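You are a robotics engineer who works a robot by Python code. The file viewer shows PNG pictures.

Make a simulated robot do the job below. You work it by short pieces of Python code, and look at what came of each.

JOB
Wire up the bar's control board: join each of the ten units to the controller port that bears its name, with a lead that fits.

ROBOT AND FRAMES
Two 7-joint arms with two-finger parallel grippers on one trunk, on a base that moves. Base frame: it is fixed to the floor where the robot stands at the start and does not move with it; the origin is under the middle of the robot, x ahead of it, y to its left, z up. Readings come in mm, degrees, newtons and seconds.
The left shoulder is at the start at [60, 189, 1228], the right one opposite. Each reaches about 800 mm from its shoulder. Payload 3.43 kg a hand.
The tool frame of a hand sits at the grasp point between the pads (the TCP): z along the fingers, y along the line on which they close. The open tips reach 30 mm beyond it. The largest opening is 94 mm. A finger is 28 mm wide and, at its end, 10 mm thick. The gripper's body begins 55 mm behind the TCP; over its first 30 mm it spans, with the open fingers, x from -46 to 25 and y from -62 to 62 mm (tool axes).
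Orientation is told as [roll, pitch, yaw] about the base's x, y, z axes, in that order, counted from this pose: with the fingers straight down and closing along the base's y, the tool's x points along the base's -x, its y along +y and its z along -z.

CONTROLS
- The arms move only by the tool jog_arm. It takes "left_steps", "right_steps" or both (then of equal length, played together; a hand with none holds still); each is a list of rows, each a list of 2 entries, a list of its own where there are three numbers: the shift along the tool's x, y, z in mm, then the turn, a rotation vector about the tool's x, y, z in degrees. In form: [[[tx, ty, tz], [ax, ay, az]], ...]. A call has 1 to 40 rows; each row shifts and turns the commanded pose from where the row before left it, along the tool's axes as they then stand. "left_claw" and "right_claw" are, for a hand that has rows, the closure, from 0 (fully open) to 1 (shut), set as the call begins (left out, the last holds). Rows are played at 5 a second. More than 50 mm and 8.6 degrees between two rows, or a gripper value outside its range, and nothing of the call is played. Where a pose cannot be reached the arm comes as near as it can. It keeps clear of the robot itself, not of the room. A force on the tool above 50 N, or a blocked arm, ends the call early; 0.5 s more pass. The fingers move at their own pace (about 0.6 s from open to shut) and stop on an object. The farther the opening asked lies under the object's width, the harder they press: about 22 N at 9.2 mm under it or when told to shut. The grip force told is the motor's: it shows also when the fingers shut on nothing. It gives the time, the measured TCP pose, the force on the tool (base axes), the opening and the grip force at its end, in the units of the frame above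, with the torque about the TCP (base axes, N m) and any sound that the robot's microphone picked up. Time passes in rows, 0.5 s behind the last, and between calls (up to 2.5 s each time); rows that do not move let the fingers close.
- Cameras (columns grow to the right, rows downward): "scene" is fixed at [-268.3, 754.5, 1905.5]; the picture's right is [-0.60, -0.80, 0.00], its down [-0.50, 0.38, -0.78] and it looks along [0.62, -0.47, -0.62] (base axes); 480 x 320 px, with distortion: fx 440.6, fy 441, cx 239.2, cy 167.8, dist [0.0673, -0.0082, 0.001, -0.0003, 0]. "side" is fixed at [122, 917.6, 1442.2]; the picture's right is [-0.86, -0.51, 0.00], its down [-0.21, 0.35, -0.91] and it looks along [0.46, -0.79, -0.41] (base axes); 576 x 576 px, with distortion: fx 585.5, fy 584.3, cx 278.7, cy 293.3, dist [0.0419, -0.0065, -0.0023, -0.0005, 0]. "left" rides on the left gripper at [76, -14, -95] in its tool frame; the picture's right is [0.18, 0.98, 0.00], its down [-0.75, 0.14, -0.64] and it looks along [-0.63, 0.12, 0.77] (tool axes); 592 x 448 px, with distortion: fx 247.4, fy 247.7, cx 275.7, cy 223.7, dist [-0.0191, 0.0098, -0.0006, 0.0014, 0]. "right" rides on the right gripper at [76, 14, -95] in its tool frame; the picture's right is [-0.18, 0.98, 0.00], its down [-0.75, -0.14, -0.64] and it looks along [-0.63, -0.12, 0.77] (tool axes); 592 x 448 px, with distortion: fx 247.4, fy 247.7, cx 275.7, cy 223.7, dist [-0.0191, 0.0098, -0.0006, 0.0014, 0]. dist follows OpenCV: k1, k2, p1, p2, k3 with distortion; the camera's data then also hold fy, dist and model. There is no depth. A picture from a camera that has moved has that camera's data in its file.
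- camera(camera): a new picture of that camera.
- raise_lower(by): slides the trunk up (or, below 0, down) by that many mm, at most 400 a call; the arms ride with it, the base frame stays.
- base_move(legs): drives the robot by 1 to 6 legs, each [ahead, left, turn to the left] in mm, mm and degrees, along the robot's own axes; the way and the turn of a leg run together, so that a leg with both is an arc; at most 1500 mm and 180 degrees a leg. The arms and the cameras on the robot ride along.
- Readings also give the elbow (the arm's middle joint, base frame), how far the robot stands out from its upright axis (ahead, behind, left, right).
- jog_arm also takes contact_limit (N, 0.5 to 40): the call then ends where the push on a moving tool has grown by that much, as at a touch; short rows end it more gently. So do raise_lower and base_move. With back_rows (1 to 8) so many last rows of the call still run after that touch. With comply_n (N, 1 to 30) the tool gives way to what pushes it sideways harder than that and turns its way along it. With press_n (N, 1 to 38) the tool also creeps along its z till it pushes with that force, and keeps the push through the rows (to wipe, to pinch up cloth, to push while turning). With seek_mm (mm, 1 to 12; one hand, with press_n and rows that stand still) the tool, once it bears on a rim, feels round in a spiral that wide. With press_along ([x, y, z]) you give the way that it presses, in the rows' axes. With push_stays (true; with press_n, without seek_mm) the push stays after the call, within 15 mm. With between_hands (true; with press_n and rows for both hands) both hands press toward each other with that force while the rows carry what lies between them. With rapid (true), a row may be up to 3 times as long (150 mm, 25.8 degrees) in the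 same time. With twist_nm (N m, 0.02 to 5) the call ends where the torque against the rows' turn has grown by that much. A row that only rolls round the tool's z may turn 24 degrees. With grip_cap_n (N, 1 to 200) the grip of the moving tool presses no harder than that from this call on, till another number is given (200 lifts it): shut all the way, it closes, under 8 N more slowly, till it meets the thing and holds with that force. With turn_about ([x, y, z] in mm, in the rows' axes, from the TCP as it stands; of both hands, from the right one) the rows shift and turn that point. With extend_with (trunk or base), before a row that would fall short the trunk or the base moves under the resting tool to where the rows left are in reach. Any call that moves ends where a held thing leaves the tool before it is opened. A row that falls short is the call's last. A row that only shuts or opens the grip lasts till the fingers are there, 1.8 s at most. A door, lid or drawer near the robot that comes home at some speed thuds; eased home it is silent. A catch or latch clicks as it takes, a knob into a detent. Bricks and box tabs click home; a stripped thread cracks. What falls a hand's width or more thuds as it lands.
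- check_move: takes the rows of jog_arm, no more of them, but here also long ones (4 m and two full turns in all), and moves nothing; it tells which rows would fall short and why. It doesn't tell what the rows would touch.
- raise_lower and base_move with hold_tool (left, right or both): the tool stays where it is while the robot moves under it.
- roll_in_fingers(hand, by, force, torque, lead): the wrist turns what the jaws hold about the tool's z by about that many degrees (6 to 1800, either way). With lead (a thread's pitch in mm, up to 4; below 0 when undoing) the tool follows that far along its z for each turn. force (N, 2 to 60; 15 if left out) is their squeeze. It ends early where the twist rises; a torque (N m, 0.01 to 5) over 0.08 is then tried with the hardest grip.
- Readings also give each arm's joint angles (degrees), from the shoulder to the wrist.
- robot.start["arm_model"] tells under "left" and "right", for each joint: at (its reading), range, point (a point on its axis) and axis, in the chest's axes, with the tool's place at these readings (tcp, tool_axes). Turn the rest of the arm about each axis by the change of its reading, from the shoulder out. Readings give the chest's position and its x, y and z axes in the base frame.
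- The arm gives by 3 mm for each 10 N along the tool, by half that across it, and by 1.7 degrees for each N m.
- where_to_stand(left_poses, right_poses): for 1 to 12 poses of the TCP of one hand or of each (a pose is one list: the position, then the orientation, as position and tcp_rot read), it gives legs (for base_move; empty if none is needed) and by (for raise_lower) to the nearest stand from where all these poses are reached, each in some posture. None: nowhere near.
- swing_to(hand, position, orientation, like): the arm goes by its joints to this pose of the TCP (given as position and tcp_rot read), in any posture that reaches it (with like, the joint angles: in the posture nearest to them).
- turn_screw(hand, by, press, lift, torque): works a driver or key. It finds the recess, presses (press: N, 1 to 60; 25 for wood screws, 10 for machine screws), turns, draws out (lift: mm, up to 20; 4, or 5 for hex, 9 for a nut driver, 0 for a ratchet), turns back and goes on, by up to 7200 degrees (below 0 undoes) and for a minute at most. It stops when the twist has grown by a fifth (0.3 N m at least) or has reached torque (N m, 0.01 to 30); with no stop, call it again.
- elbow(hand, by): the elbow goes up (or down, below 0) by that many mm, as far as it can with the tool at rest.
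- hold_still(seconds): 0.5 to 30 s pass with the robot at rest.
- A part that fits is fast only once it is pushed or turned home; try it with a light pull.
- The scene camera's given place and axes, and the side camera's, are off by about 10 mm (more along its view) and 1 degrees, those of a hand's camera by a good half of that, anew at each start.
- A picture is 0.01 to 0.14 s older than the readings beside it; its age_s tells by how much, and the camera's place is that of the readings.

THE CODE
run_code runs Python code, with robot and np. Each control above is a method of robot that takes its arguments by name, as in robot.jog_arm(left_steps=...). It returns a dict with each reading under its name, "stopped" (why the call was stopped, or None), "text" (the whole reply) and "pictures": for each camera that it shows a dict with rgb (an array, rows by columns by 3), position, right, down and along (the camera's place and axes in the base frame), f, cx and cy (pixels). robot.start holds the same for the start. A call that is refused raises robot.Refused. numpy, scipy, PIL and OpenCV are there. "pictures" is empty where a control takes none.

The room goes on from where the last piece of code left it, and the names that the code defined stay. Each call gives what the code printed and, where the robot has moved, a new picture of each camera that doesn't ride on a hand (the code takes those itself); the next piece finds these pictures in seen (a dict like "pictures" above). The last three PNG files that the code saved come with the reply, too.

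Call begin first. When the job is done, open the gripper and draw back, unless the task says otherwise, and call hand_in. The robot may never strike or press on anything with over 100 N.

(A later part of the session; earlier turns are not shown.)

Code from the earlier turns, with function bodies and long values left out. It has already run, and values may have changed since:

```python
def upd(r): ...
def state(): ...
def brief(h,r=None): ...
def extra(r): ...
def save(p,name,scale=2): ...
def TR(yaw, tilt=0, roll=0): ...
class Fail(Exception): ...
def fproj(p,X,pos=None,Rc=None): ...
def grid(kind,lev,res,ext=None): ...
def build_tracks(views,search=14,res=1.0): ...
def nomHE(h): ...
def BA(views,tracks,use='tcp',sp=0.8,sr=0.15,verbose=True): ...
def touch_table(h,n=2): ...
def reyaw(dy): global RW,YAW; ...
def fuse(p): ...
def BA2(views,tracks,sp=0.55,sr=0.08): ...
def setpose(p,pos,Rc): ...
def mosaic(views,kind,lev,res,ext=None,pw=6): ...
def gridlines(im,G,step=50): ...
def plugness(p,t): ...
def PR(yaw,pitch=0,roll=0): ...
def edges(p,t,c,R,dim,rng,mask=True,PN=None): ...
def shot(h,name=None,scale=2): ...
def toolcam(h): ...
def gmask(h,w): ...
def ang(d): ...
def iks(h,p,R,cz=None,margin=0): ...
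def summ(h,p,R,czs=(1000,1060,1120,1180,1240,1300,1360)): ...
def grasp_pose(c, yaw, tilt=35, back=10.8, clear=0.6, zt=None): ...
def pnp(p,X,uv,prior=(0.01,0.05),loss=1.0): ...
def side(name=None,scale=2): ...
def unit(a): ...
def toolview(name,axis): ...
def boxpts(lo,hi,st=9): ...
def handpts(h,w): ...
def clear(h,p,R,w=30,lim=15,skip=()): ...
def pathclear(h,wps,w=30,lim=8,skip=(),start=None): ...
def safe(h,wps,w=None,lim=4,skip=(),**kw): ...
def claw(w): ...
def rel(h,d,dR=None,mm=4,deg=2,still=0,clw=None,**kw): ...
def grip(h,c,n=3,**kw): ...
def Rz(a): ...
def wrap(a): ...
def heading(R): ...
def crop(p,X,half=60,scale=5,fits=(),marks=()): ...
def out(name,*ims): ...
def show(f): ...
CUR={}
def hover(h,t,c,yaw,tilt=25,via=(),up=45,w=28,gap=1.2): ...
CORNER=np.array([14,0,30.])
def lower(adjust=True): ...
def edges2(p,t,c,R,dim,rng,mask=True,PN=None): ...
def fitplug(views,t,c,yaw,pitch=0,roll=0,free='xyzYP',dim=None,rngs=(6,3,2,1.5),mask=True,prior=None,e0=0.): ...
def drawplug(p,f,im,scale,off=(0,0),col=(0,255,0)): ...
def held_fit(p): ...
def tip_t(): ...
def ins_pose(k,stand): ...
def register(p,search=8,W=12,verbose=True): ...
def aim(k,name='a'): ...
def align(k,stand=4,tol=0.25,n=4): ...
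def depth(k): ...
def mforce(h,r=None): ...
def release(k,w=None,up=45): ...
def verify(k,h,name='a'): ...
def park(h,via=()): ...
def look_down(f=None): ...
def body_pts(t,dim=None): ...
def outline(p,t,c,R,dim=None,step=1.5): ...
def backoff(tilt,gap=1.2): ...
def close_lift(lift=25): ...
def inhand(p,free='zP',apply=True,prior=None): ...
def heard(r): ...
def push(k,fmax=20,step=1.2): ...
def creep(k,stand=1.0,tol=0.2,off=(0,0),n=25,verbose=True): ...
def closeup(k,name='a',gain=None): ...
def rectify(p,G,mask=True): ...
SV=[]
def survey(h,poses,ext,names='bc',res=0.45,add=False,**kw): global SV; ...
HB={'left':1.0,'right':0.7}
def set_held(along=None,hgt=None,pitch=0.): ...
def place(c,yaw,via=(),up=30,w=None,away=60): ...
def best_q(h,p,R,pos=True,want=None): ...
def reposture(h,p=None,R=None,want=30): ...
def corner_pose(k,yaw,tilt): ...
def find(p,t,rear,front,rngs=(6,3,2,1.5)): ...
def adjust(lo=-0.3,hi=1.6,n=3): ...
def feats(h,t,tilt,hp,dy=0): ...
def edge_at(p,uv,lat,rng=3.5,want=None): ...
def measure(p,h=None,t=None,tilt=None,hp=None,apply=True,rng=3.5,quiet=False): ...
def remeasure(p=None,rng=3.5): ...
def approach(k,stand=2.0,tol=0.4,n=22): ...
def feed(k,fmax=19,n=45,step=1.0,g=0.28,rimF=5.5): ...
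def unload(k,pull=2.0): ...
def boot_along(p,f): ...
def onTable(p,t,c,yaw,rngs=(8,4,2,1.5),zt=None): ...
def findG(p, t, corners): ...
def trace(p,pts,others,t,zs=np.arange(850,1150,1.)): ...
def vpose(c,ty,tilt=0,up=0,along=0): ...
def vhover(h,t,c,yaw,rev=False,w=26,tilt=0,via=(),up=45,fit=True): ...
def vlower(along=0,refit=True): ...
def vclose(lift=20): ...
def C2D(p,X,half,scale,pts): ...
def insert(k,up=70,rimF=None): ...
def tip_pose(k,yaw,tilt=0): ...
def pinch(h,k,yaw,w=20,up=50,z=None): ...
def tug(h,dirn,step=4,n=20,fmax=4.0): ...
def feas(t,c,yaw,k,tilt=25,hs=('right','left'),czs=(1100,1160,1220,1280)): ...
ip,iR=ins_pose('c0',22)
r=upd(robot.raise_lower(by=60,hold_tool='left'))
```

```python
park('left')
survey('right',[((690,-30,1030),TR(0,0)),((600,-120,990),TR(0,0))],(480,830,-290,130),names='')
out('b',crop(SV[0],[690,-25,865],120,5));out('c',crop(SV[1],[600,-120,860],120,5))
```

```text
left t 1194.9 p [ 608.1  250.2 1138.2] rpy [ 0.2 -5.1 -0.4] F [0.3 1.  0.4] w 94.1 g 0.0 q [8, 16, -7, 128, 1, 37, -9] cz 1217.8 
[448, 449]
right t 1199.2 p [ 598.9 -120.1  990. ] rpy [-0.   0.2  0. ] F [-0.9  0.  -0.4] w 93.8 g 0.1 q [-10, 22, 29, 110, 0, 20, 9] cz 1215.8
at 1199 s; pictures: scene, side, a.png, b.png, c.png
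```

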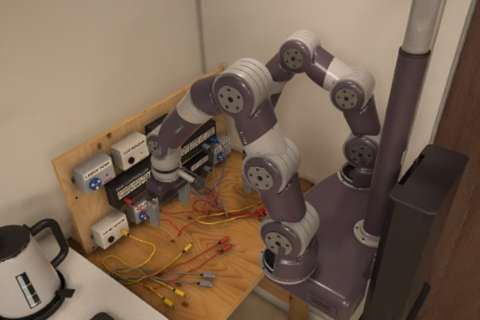

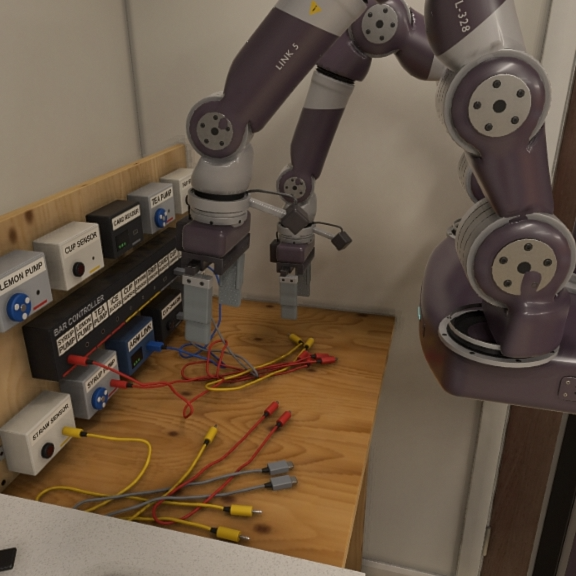

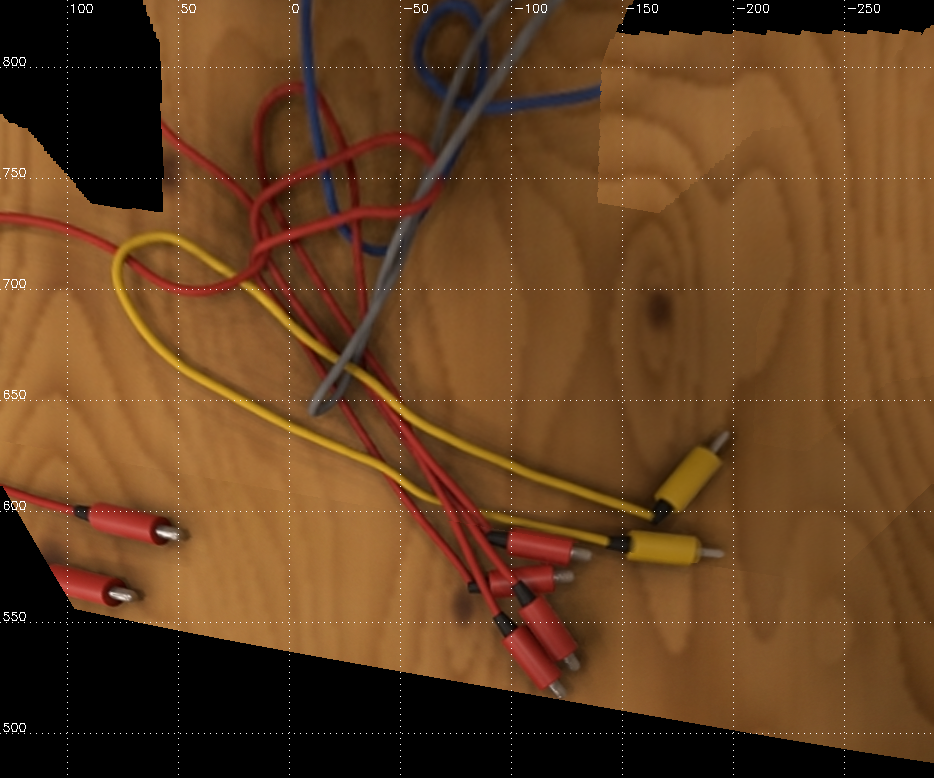

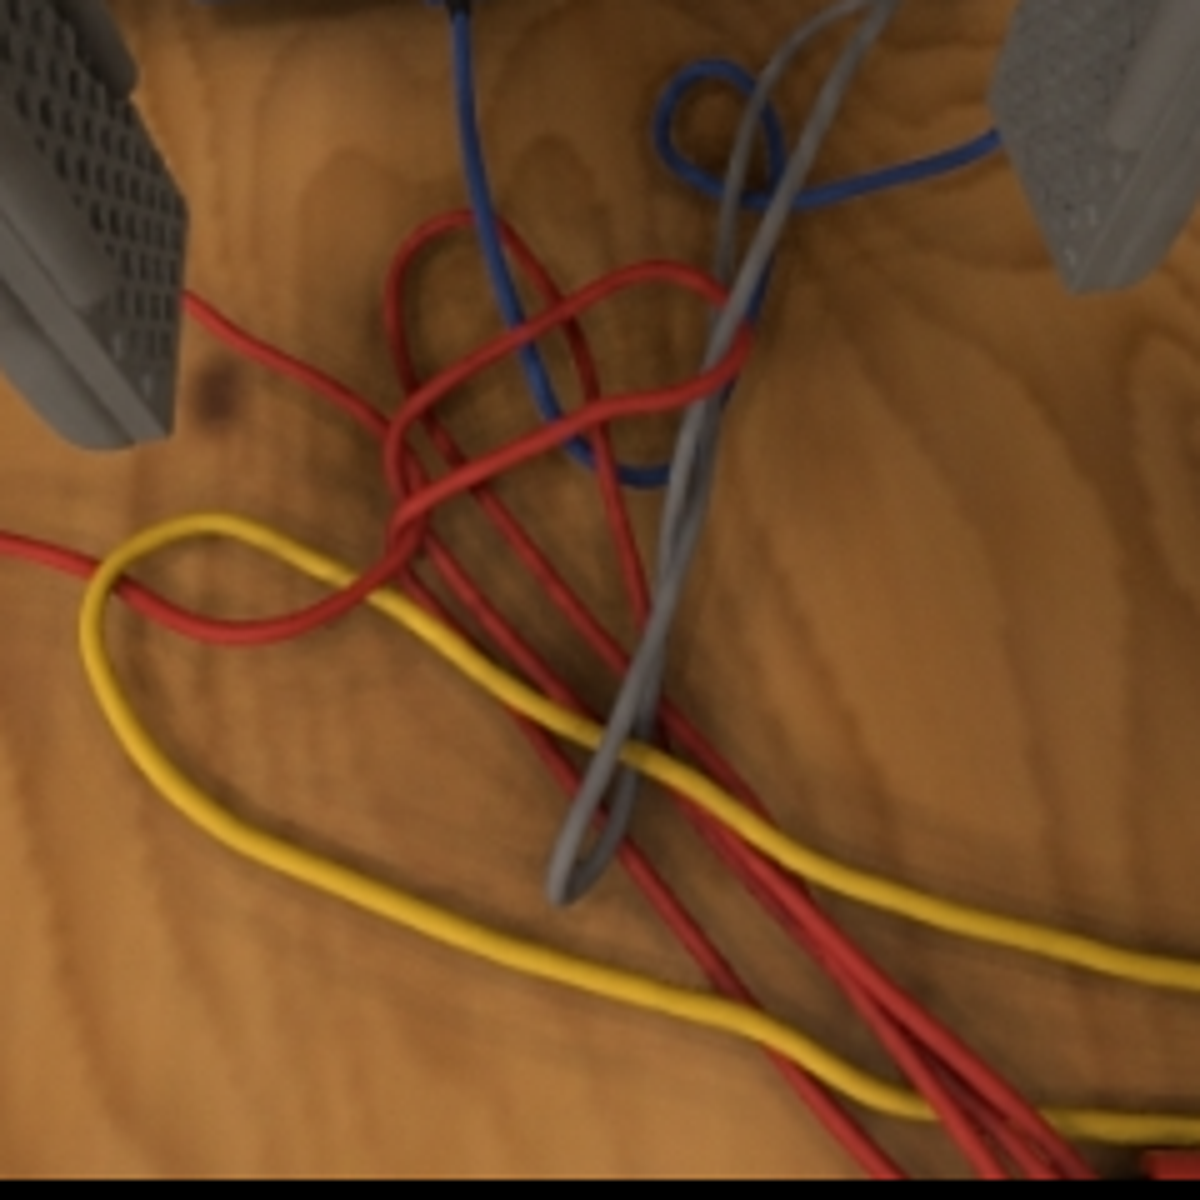

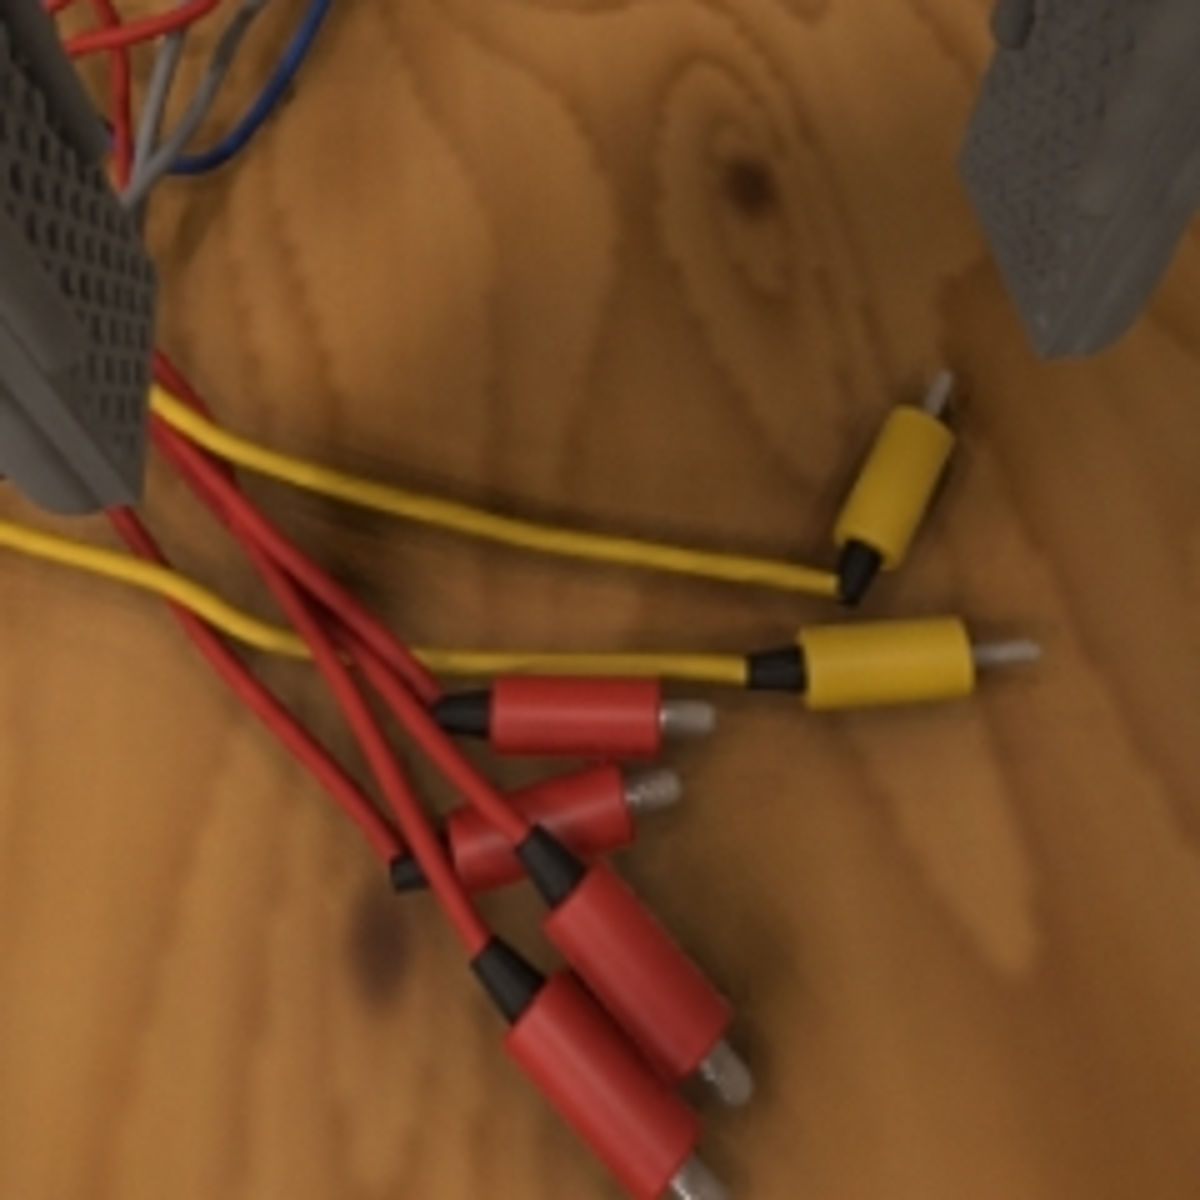

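```python
cs=C2D(SV[1],[600,-120,860],120,5,[(868,552),(925,418)]);f=find(SV[1],'Y',*cs);feas('Y',f['c'],f['yaw'],'c6',hs=('right',))
CUR['name']='YC1'
f=hover('right','Y',f['c'],f['yaw'],25,w=20,up=45)
```

```text
guess [ 614.  -178.9  856.2] -38 c [ 613.8 -178.1  856.2] yaw -39.4 pitch 0.0 rms 0.37 n [(449, 0.61)]
right grasp  | 1100: q6 19..21 q5 -90 q7 140 | 1160: q6 19..21 q5 -97 q7 146 | 1220: q6 19..34 q5 -116 q7 146 | 1280: q6 21..37 q5 -141 q7 -161 []
right c6  | 1100: q6 34..50 q5 -8 q7 19 | 1160: q6 25..49 q5 -9 q7 20 | 1220: q6 18..43 q5 -11 q7 23 | 1280: q6 12..36 q5 -14 q7 26 [(1.4, 'finger', 'ctrl'), (6.5, 'block', 'disct3'), (10.4, 'block', 'ut3'), (10.6, 'block', 'ut2')]
clear [(1.1, 'finger', 'table')]
right t 1201.9 p [ 604.3 -166.2  928.2] rpy [  0.5 -25.1 -39.6] F [-0.  -0.1  0.5] w 20.4 g 0.1 q [-13, -11, 96, 73, -74, 20, 123] cz 1217.1 
c [ 614.4 -177.2  856.2] yaw -40.2 pitch 0.0 rms 0.63 n [(450, 0.44)]
at 1202 s; pictures: scene, side, a.png, b.png
```

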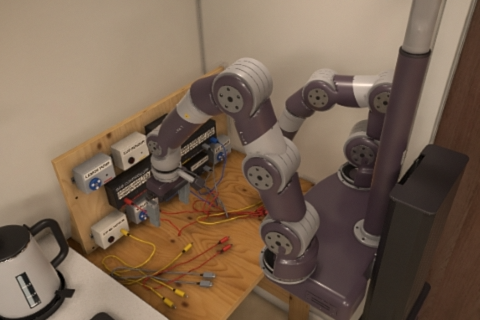

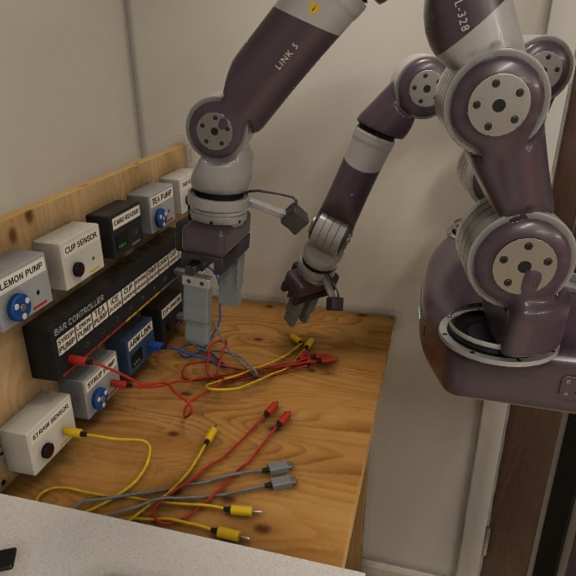

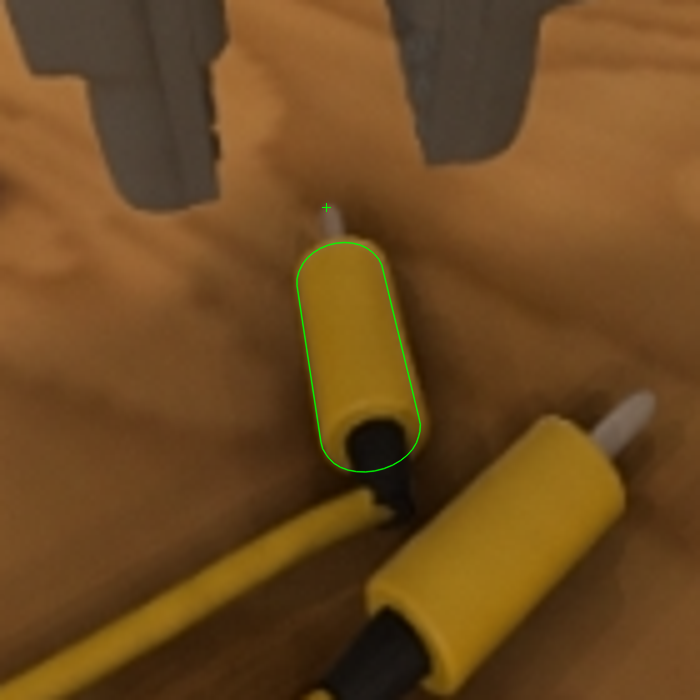

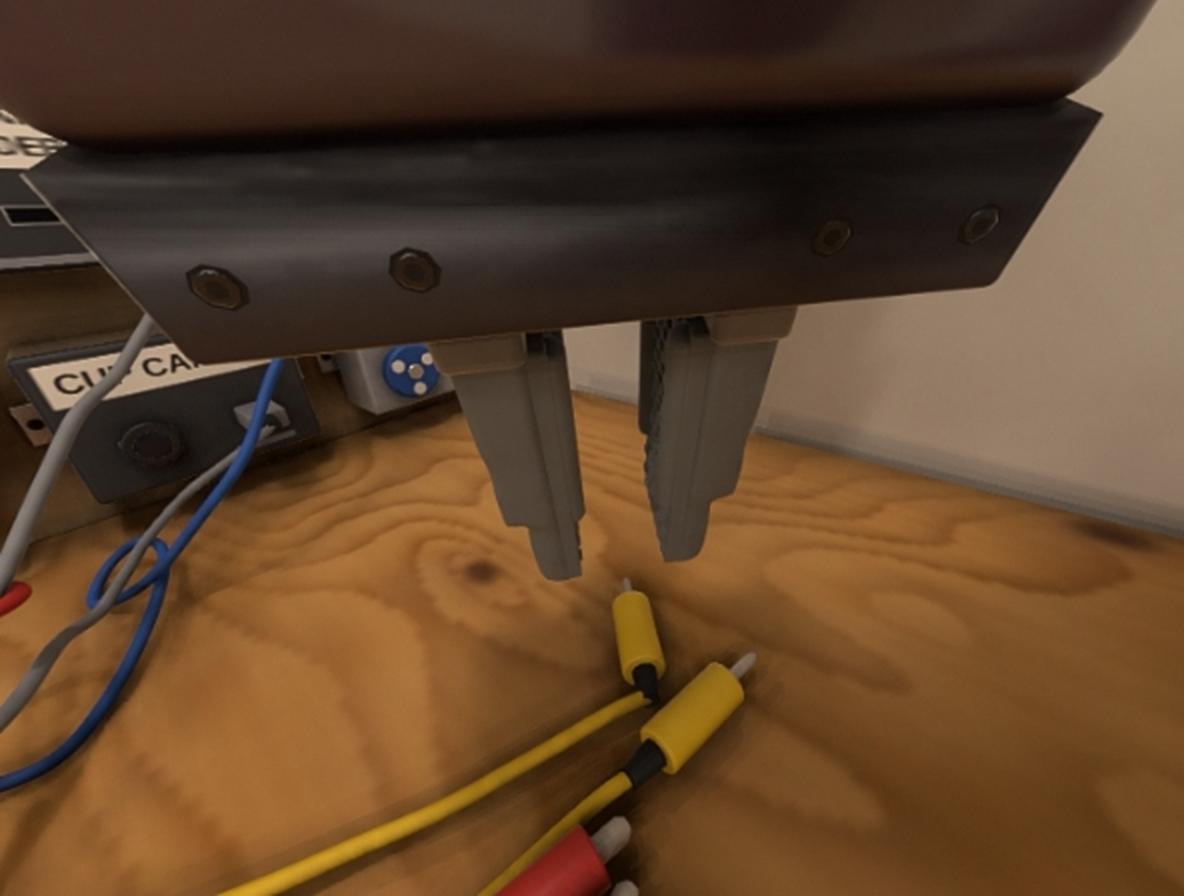

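```python
r=upd(robot.raise_lower(by=-70,hold_tool='right'));brief('right');extra(r);state();CUR['pic']=shot('right')
lower()
```

```text
right t 1204.1 p [ 604.4 -166.2  928.6] rpy [  0.5 -25.1 -39.6] F [-0.6 -1.1  0.1] w 20.4 g 0.1 q [-13, -15, 78, 91, -65, 22, 113] cz 1148.3 
16 up c [ 614.3 -176.2  856.2] yaw -38.7 pitch 0.0 rms 0.56 n [(452, 0.36)]
right t 1210.3 p [ 603.  -169.4  883.2] rpy [ -0.2 -25.  -40.3] F [-1.1  0.4 -0.2] w 20.4 g 0.0 q [-13, -7, 82, 85, -78, 20, 128] cz 1146.7 STOP: stopped in row 9 (right hand): the force on the tool changed by as much as was asked; the commanded pose now lies on the row's line, as far along as the tool got
corner z -0.4
no fit
plug middle from corner: along 12.9 (want 12.8) side 2.2 up 6.5 yaw diff 1.7
at 1211 s; pictures: scene, side, a.png
```

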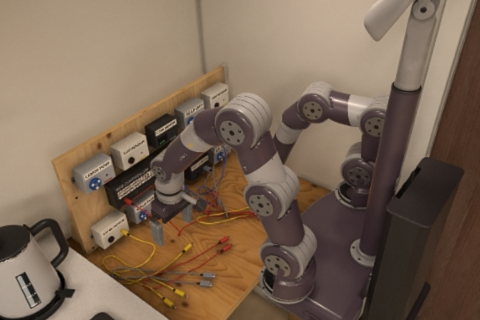

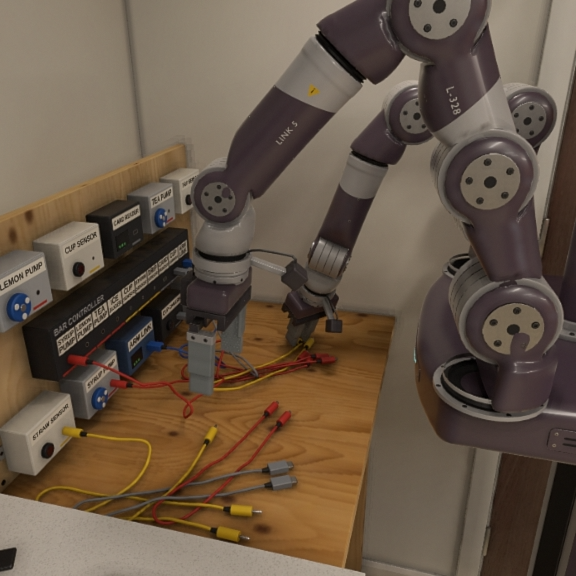

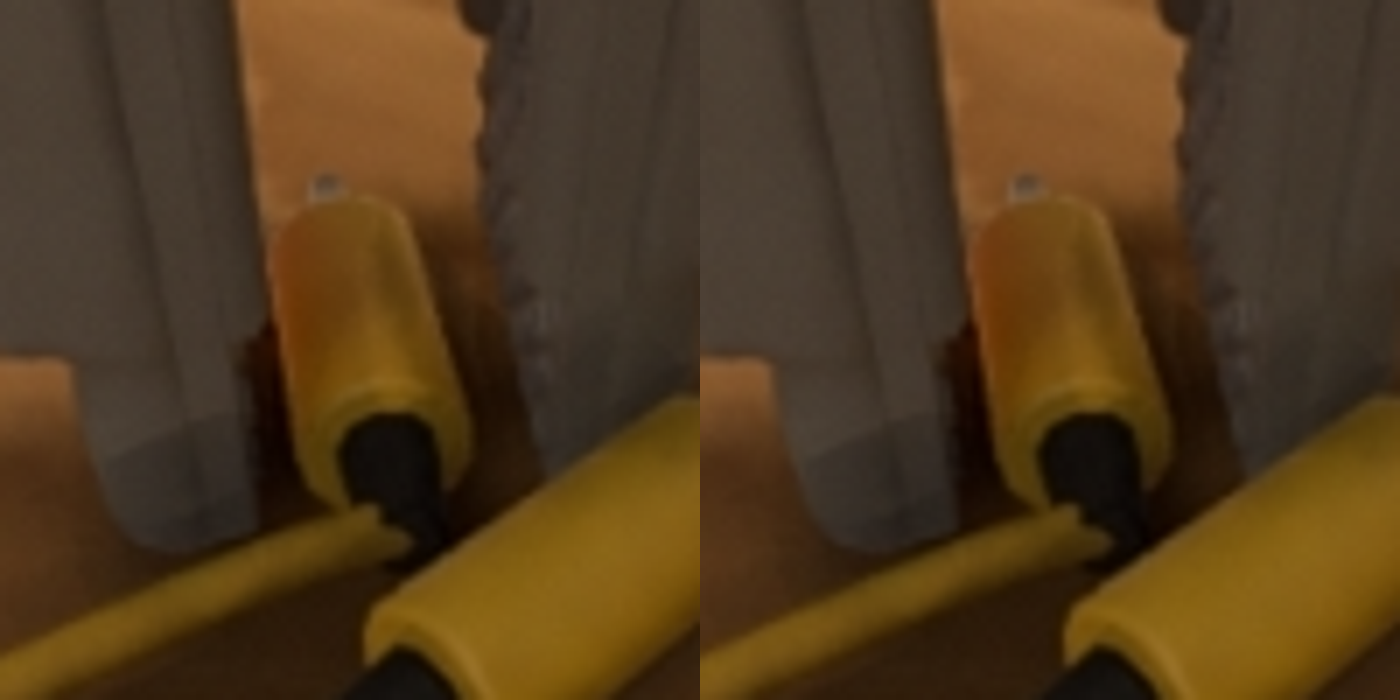

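```python
p=CUR['pic'];k=p['tp']+p['tR']@CORNER;f=dict(CUR['f']);f['c']=f['c'].copy();f['c'][2]=k[2]+HB['right']+6.05;print(boot_along(p,f),HB)
close_lift(25);print(CUR['hp']);measure(CUR['ref'],apply=False)
```

```text
(np.float64(0.4920293589394771), np.float32(70.7067)) {'left': 1.0, 'right': 0.7}
right t 1212.3 p [ 603.3 -169.8  883.4] rpy [ -0.4 -24.9 -40.3] F [ 0.3 -0.5  0. ] w 11.9 g 21.7 q [-13, -7, 82, 86, -78, 20, 128] cz 1146.7 
right t 1215.0 p [ 605.3 -169.   909.1] rpy [ -0.4 -24.8 -40.3] F [-0.2 -0.3 -0.5] w 11.9 g 22.1 q [-13, -7, 75, 92, -76, 20, 125] cz 1152.7 
(np.float64(12.89703903425119), np.float64(6.487832223869417), 0.0)
measure: h 7.17 pitch 0.5 (was 6.49 0.0) contrast 56 52  tip dz 0.93
at 1215 s; pictures: scene, side, a.png, b.png
```

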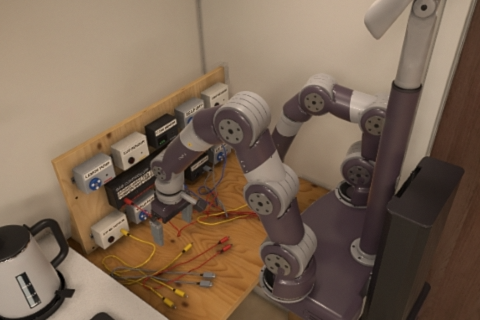

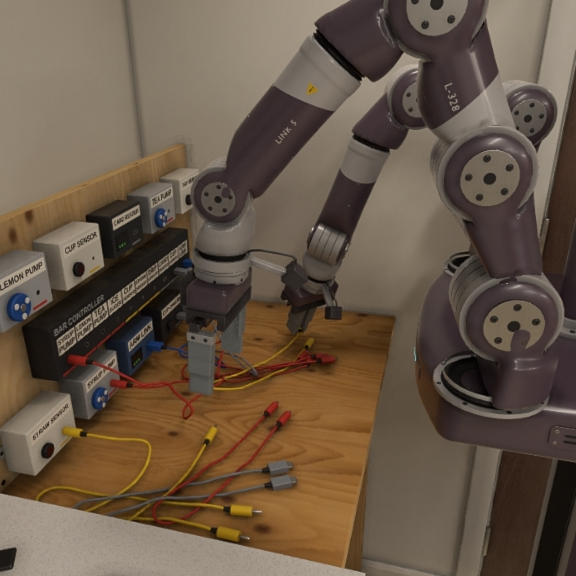

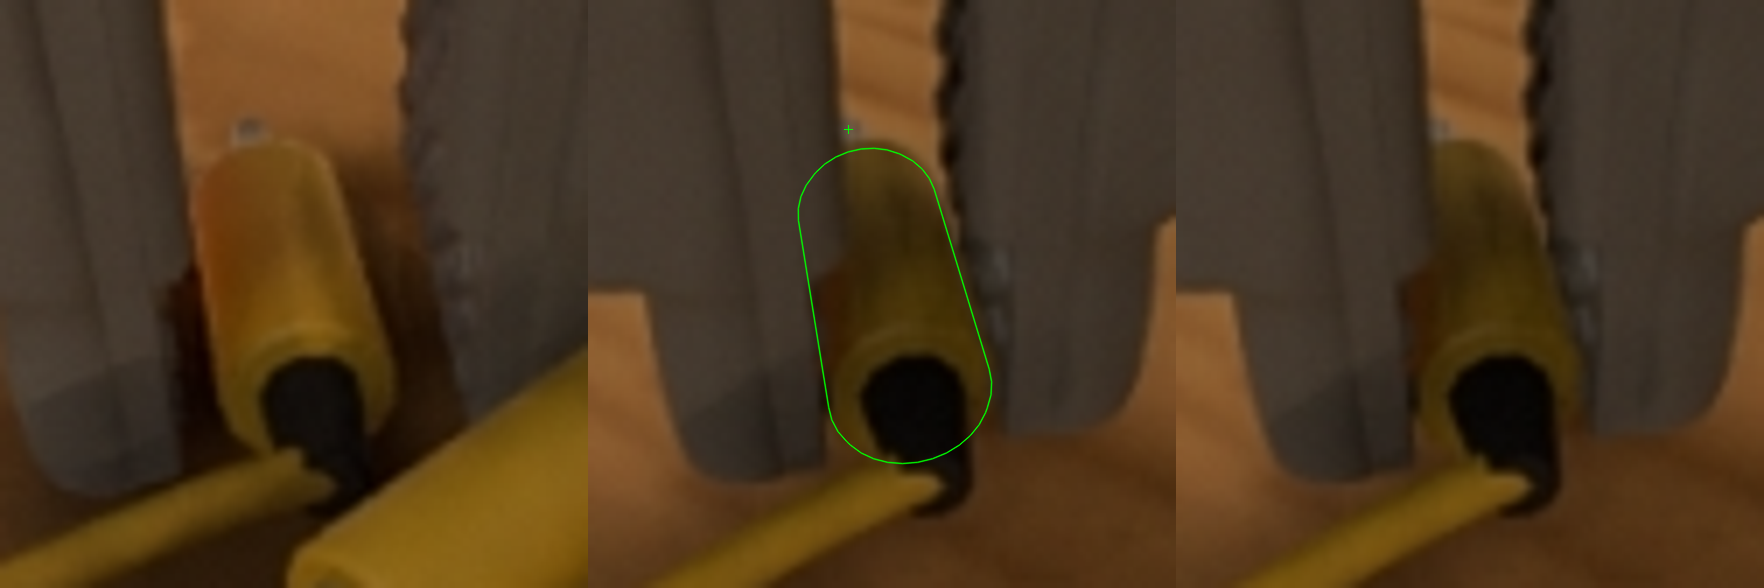

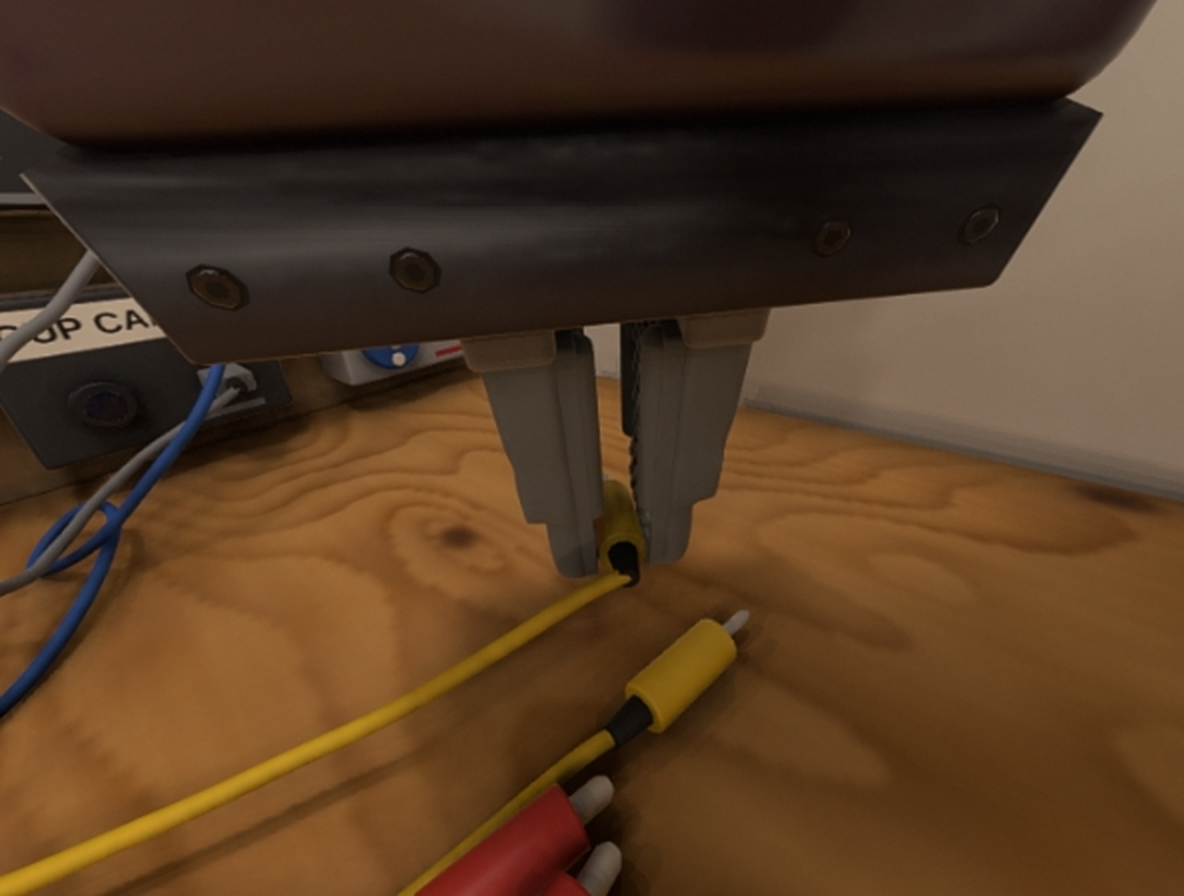

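```python
set_held(13.5,6.8,0.)
ip,iR=ins_pose('c6',22)
safe('right',[((655,-140,990),TR(-20,25)),((720,-65,1030),TR(0,25)),(ip,iR)],contact_limit=4);state();aim('c6','c');remeasure();aim('c6','c');save(CUR['pic'],'b')
```

```text
right t 1226.7 p [ 791.1  -57.6 1023.6] rpy [  0.  -25.1  -0.1] F [ 0.2  0.6 -0.4] w 11.9 g 22.0 q [-15, 37, 4, 95, -18, 21, 31] cz 1151.0 
register n 103 med 0.12 dtcp [-0.14  0.28  0.27] drot [ 0.04 -0.06  0.01]
socket - tip [24.92  0.78 -1.07] axis yaw -0.0 pitch 0.2
measure: h 8.16 pitch 5.5 (was 6.80 1.4) contrast 57 44  tip dz 3.35
register n 103 med 0.11 dtcp [-0.14  0.28  0.27] drot [ 0.04 -0.06  0.01]
socket - tip [25.    0.78 -4.42] axis yaw -0.0 pitch 4.3
at 1227 s; pictures: scene, side, c.png, b.png
```

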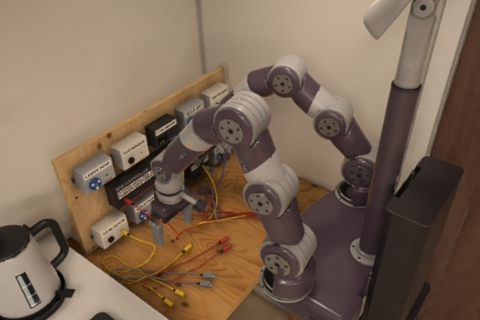

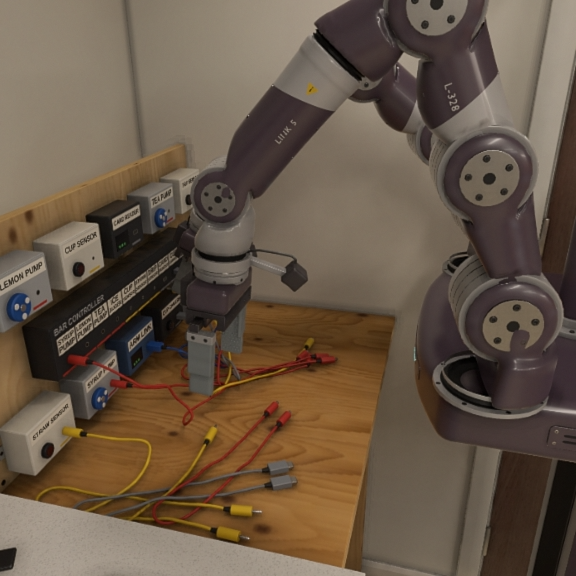

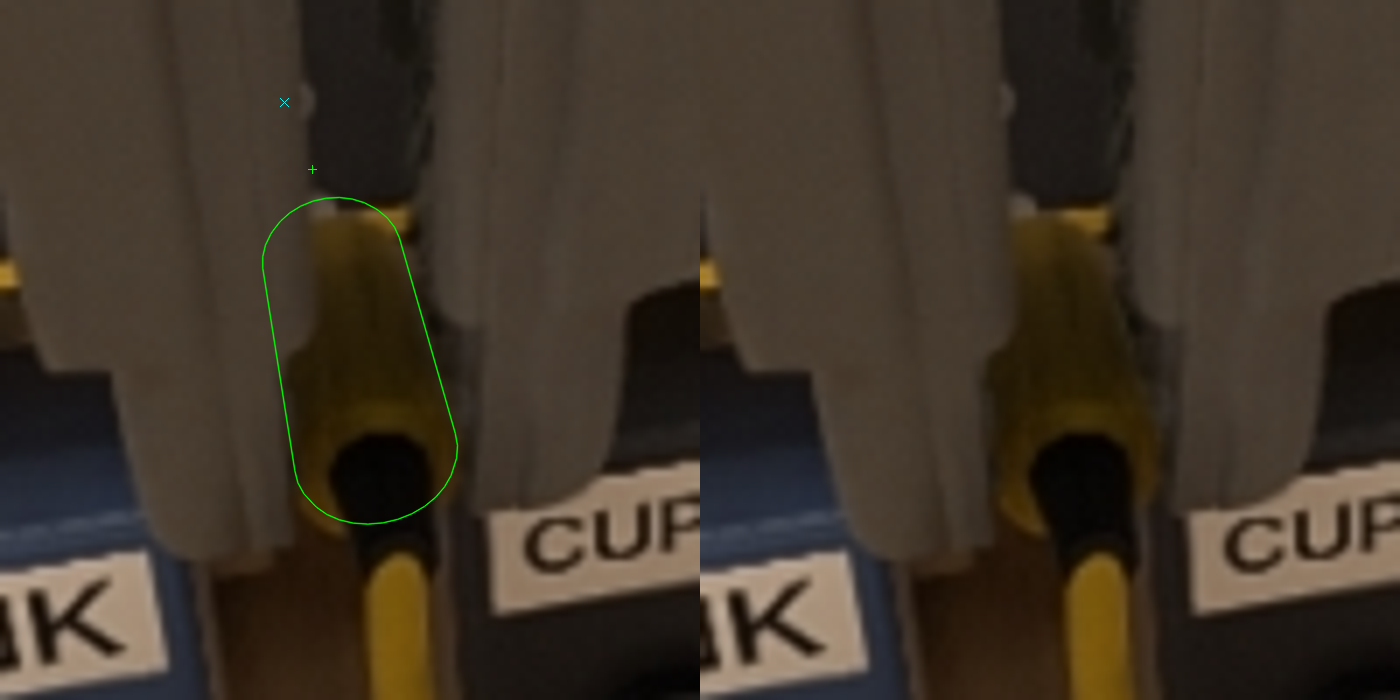

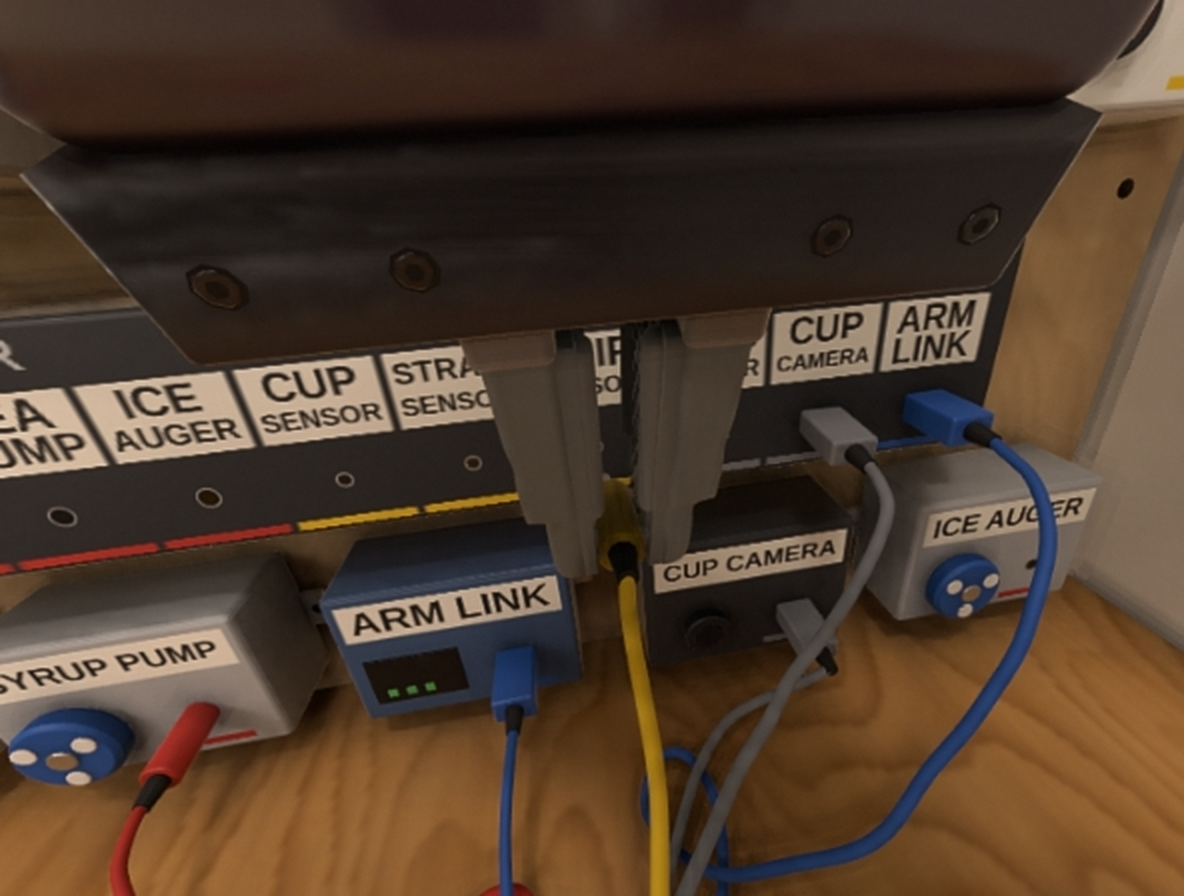

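```python
set_held(13.5,6.8,0.);approach('c6',stand=8,tol=0.6);s=measure(CUR['pic'],hp=(13.5,6.8,1.4),apply=False,rng=2.5);closeup('c6','c')
```

```text
approach [[24.9, 0.8, -1.1], [11.8, 0.0, 1.2], [10.6, -0.4, 1.2], [10.2, -0.1, -0.5], [8.4, 0.2, -0.4]] rot err 0.2
measure: h 7.91 pitch 4.6 (was 6.80 1.4) contrast 42 42  tip dz 2.68
at 1231 s; pictures: scene, side, c.png
```

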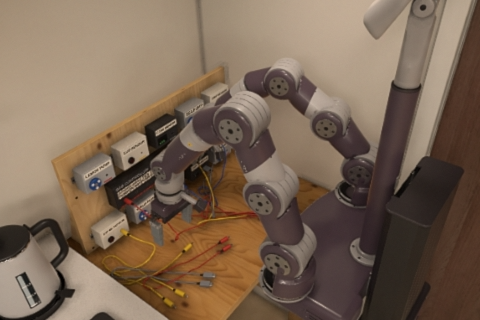

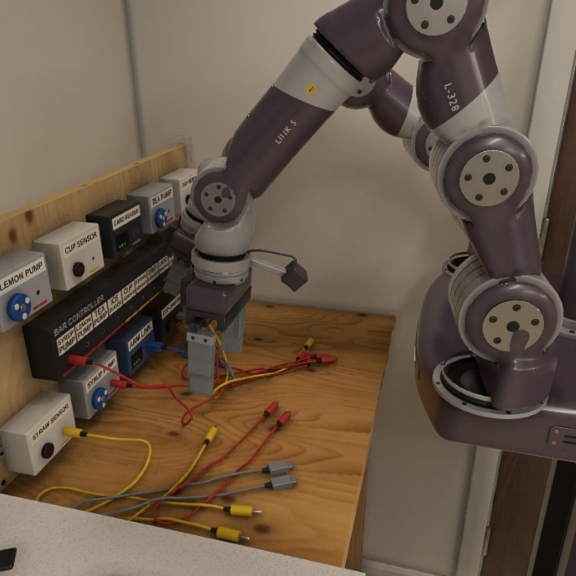

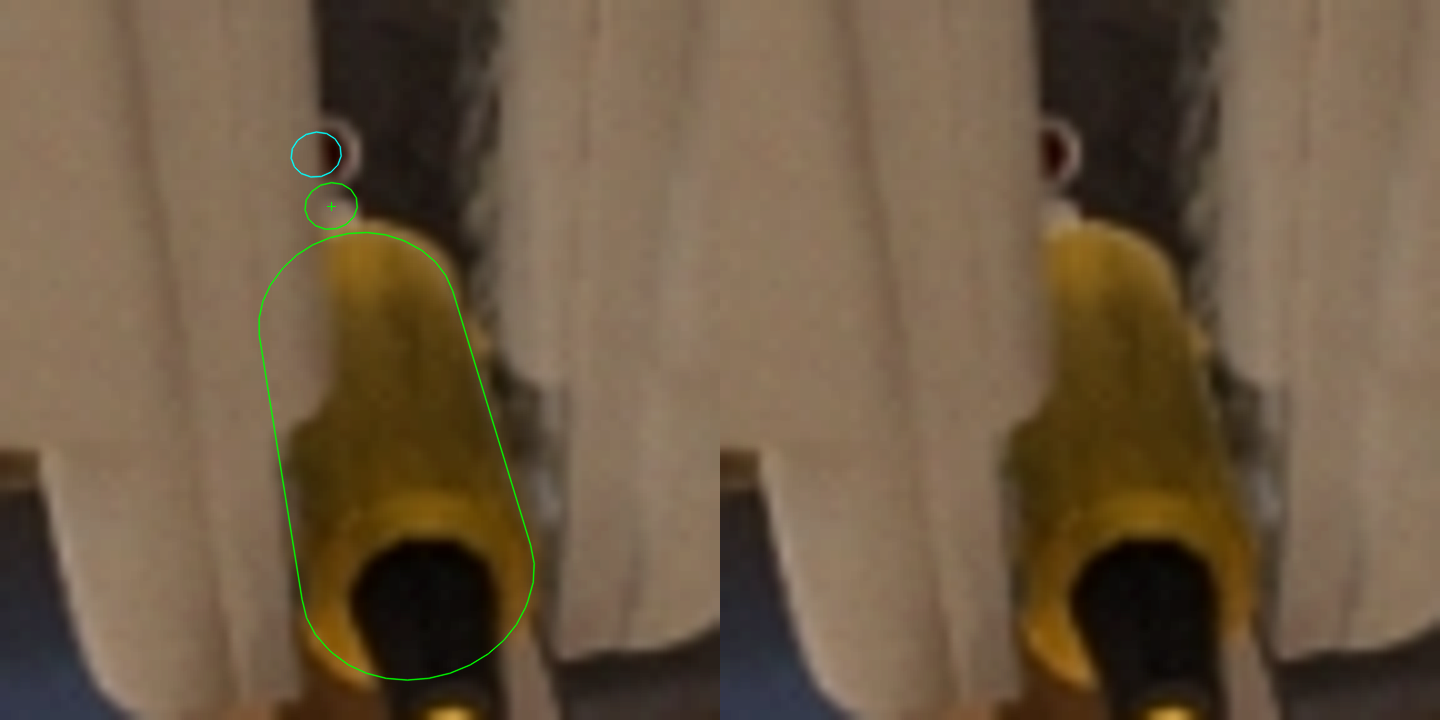

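```python
def cmp_hand(name='a'):
    ims=[]
    for p in(CUR['ref'],CUR['pic']):
        f=held_fit(p);raw=crop(p,f['c']+PR(f['yaw'],f['pitch'],f['roll'])[:,0]*4,32,11).astype(float);g=min(3.5,105/np.percentile(raw[150:600,250:470].mean(-1),85));raw=(raw*max(g,1)).clip(0,255).astype(np.uint8)
        raw[::44,::3]=255;ims.append(raw)
    out(name,*ims)
cmp_hand()
```

```text
at 1231 s; pictures: a.png
```

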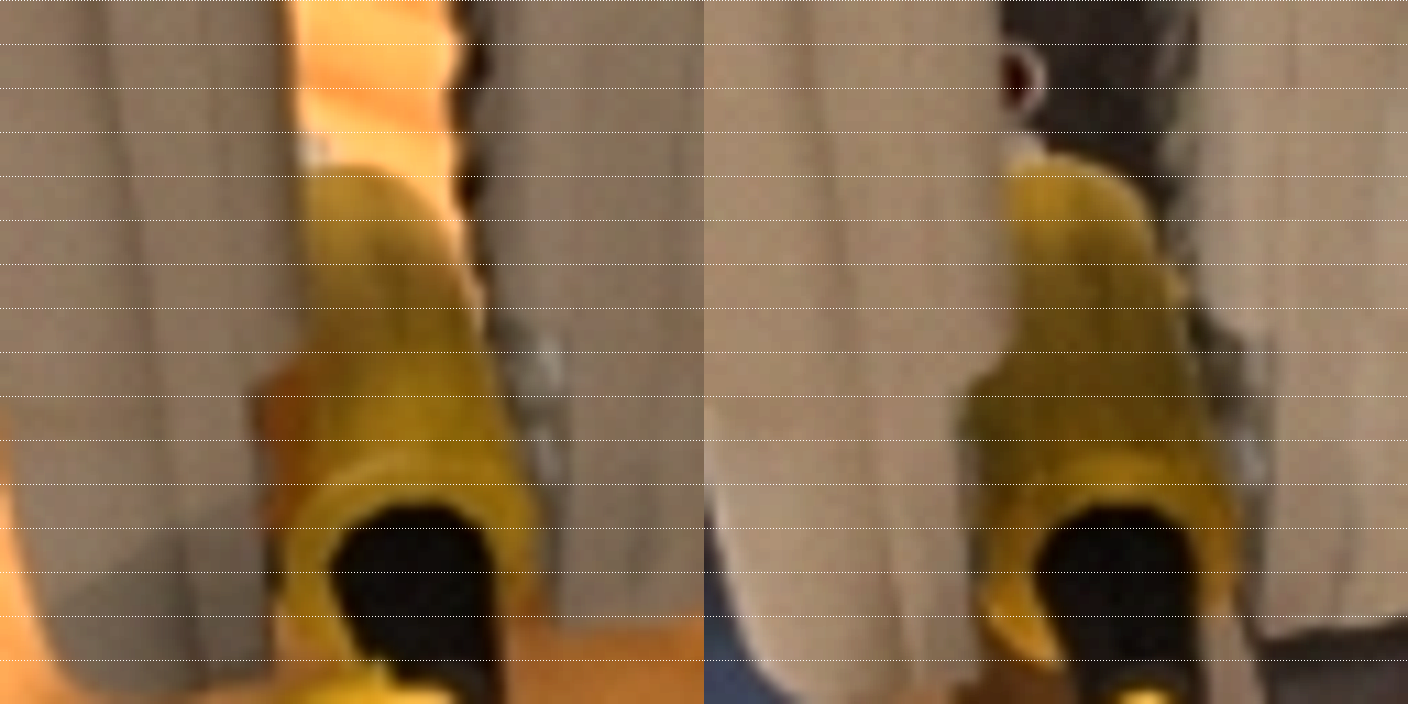

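```python
set_held(13.5,6.85,0.5);print(insert('c6',up=50))
```

```text
approach [[8.4, 0.2, -0.7], [6.7, 0.6, -0.4], [5.8, 0.1, 0.5], [4.2, -0.2, -0.2], [2.4, 0.3, -1.1], [2.6, -0.5, -0.2], [1.9, -0.1, -0.1]] rot err 0.1
[0,0,0][-0.3,0.3,-0.2] [0,0,0][0.8,0.0,-0.3] [-1,0,0][1.5,0.3,-0.1] [-2,0,1][3.0,0.0,0.5] [-2,-1,2][3.4,0.1,0.5] [-3,-1,1][4.1,0.1,0.5] [-4,0,1][4.3,0.1,0.5] [-3,0,2][6.0,0.1,0.5] [-3,1,-1][6.5,0.1,0.5] [-4,-1,-1][7.7,0.1,0.5] [-5,0,-1][7.8,0.1,0.5] [-8,0,1][8.9,0.1,0.5] [-8,1,-1][9.0,0.1,0.5] [-9,2,-1][9.2,0.0,0.5] [-11,1,0][9.6,0.0,0.5] [-11,0,1][9.9,0.1,0.5] [-9,0,-1][12.2,0.1,0.5] [-9,-1,0][13.0,0.1,0.5]SNAP [-9,-1,0][13.8,0.1,0.5] [-10,-1,1][14.0,0.1,0.5] [-14,1,0][14.0,0.1,0.4] [-16,0,0][14.0,0.1,0.4] [-18,1,0][14.0,0.1,0.4]
['heard: snap']
snap
right t 1255.8 p [ 830.2  -55.8 1023.1] rpy [ -0.2 -23.5   0.1] F [-18.5   0.6  -1. ] w 11.9 g 21.8 q [-14, 46, 0, 82, -11, 30, 22] cz 1151.4 
pull test [ 4.1 -1.7 -0.7] depth [14.02  0.04  0.52] was [14.02  0.05  0.36] []
right t 1264.7 p [ 830.4  -55.6 1022.7] rpy [  0.  -24.8   0. ] F [-0.3  0.1 -0.5] w 21.9 g 0.0 q [-14, 44, 1, 84, -13, 27, 25] cz 1150.2 
right t 1268.4 p [ 792.4  -55.6 1072.6] rpy [  0.  -24.8   0. ] F [ 0.4 -0.7 -0.6] w 21.9 g 0.1 q [-16, 33, 1, 93, -13, 29, 26] cz 1150.2 
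register n 140 med 0.10 dtcp [-0.63  0.19  0.45] drot [-0.02  0.07 -0.12]
seat gap -1.4
True
at 1269 s; pictures: scene, side, c.png, a.png, b.png
```

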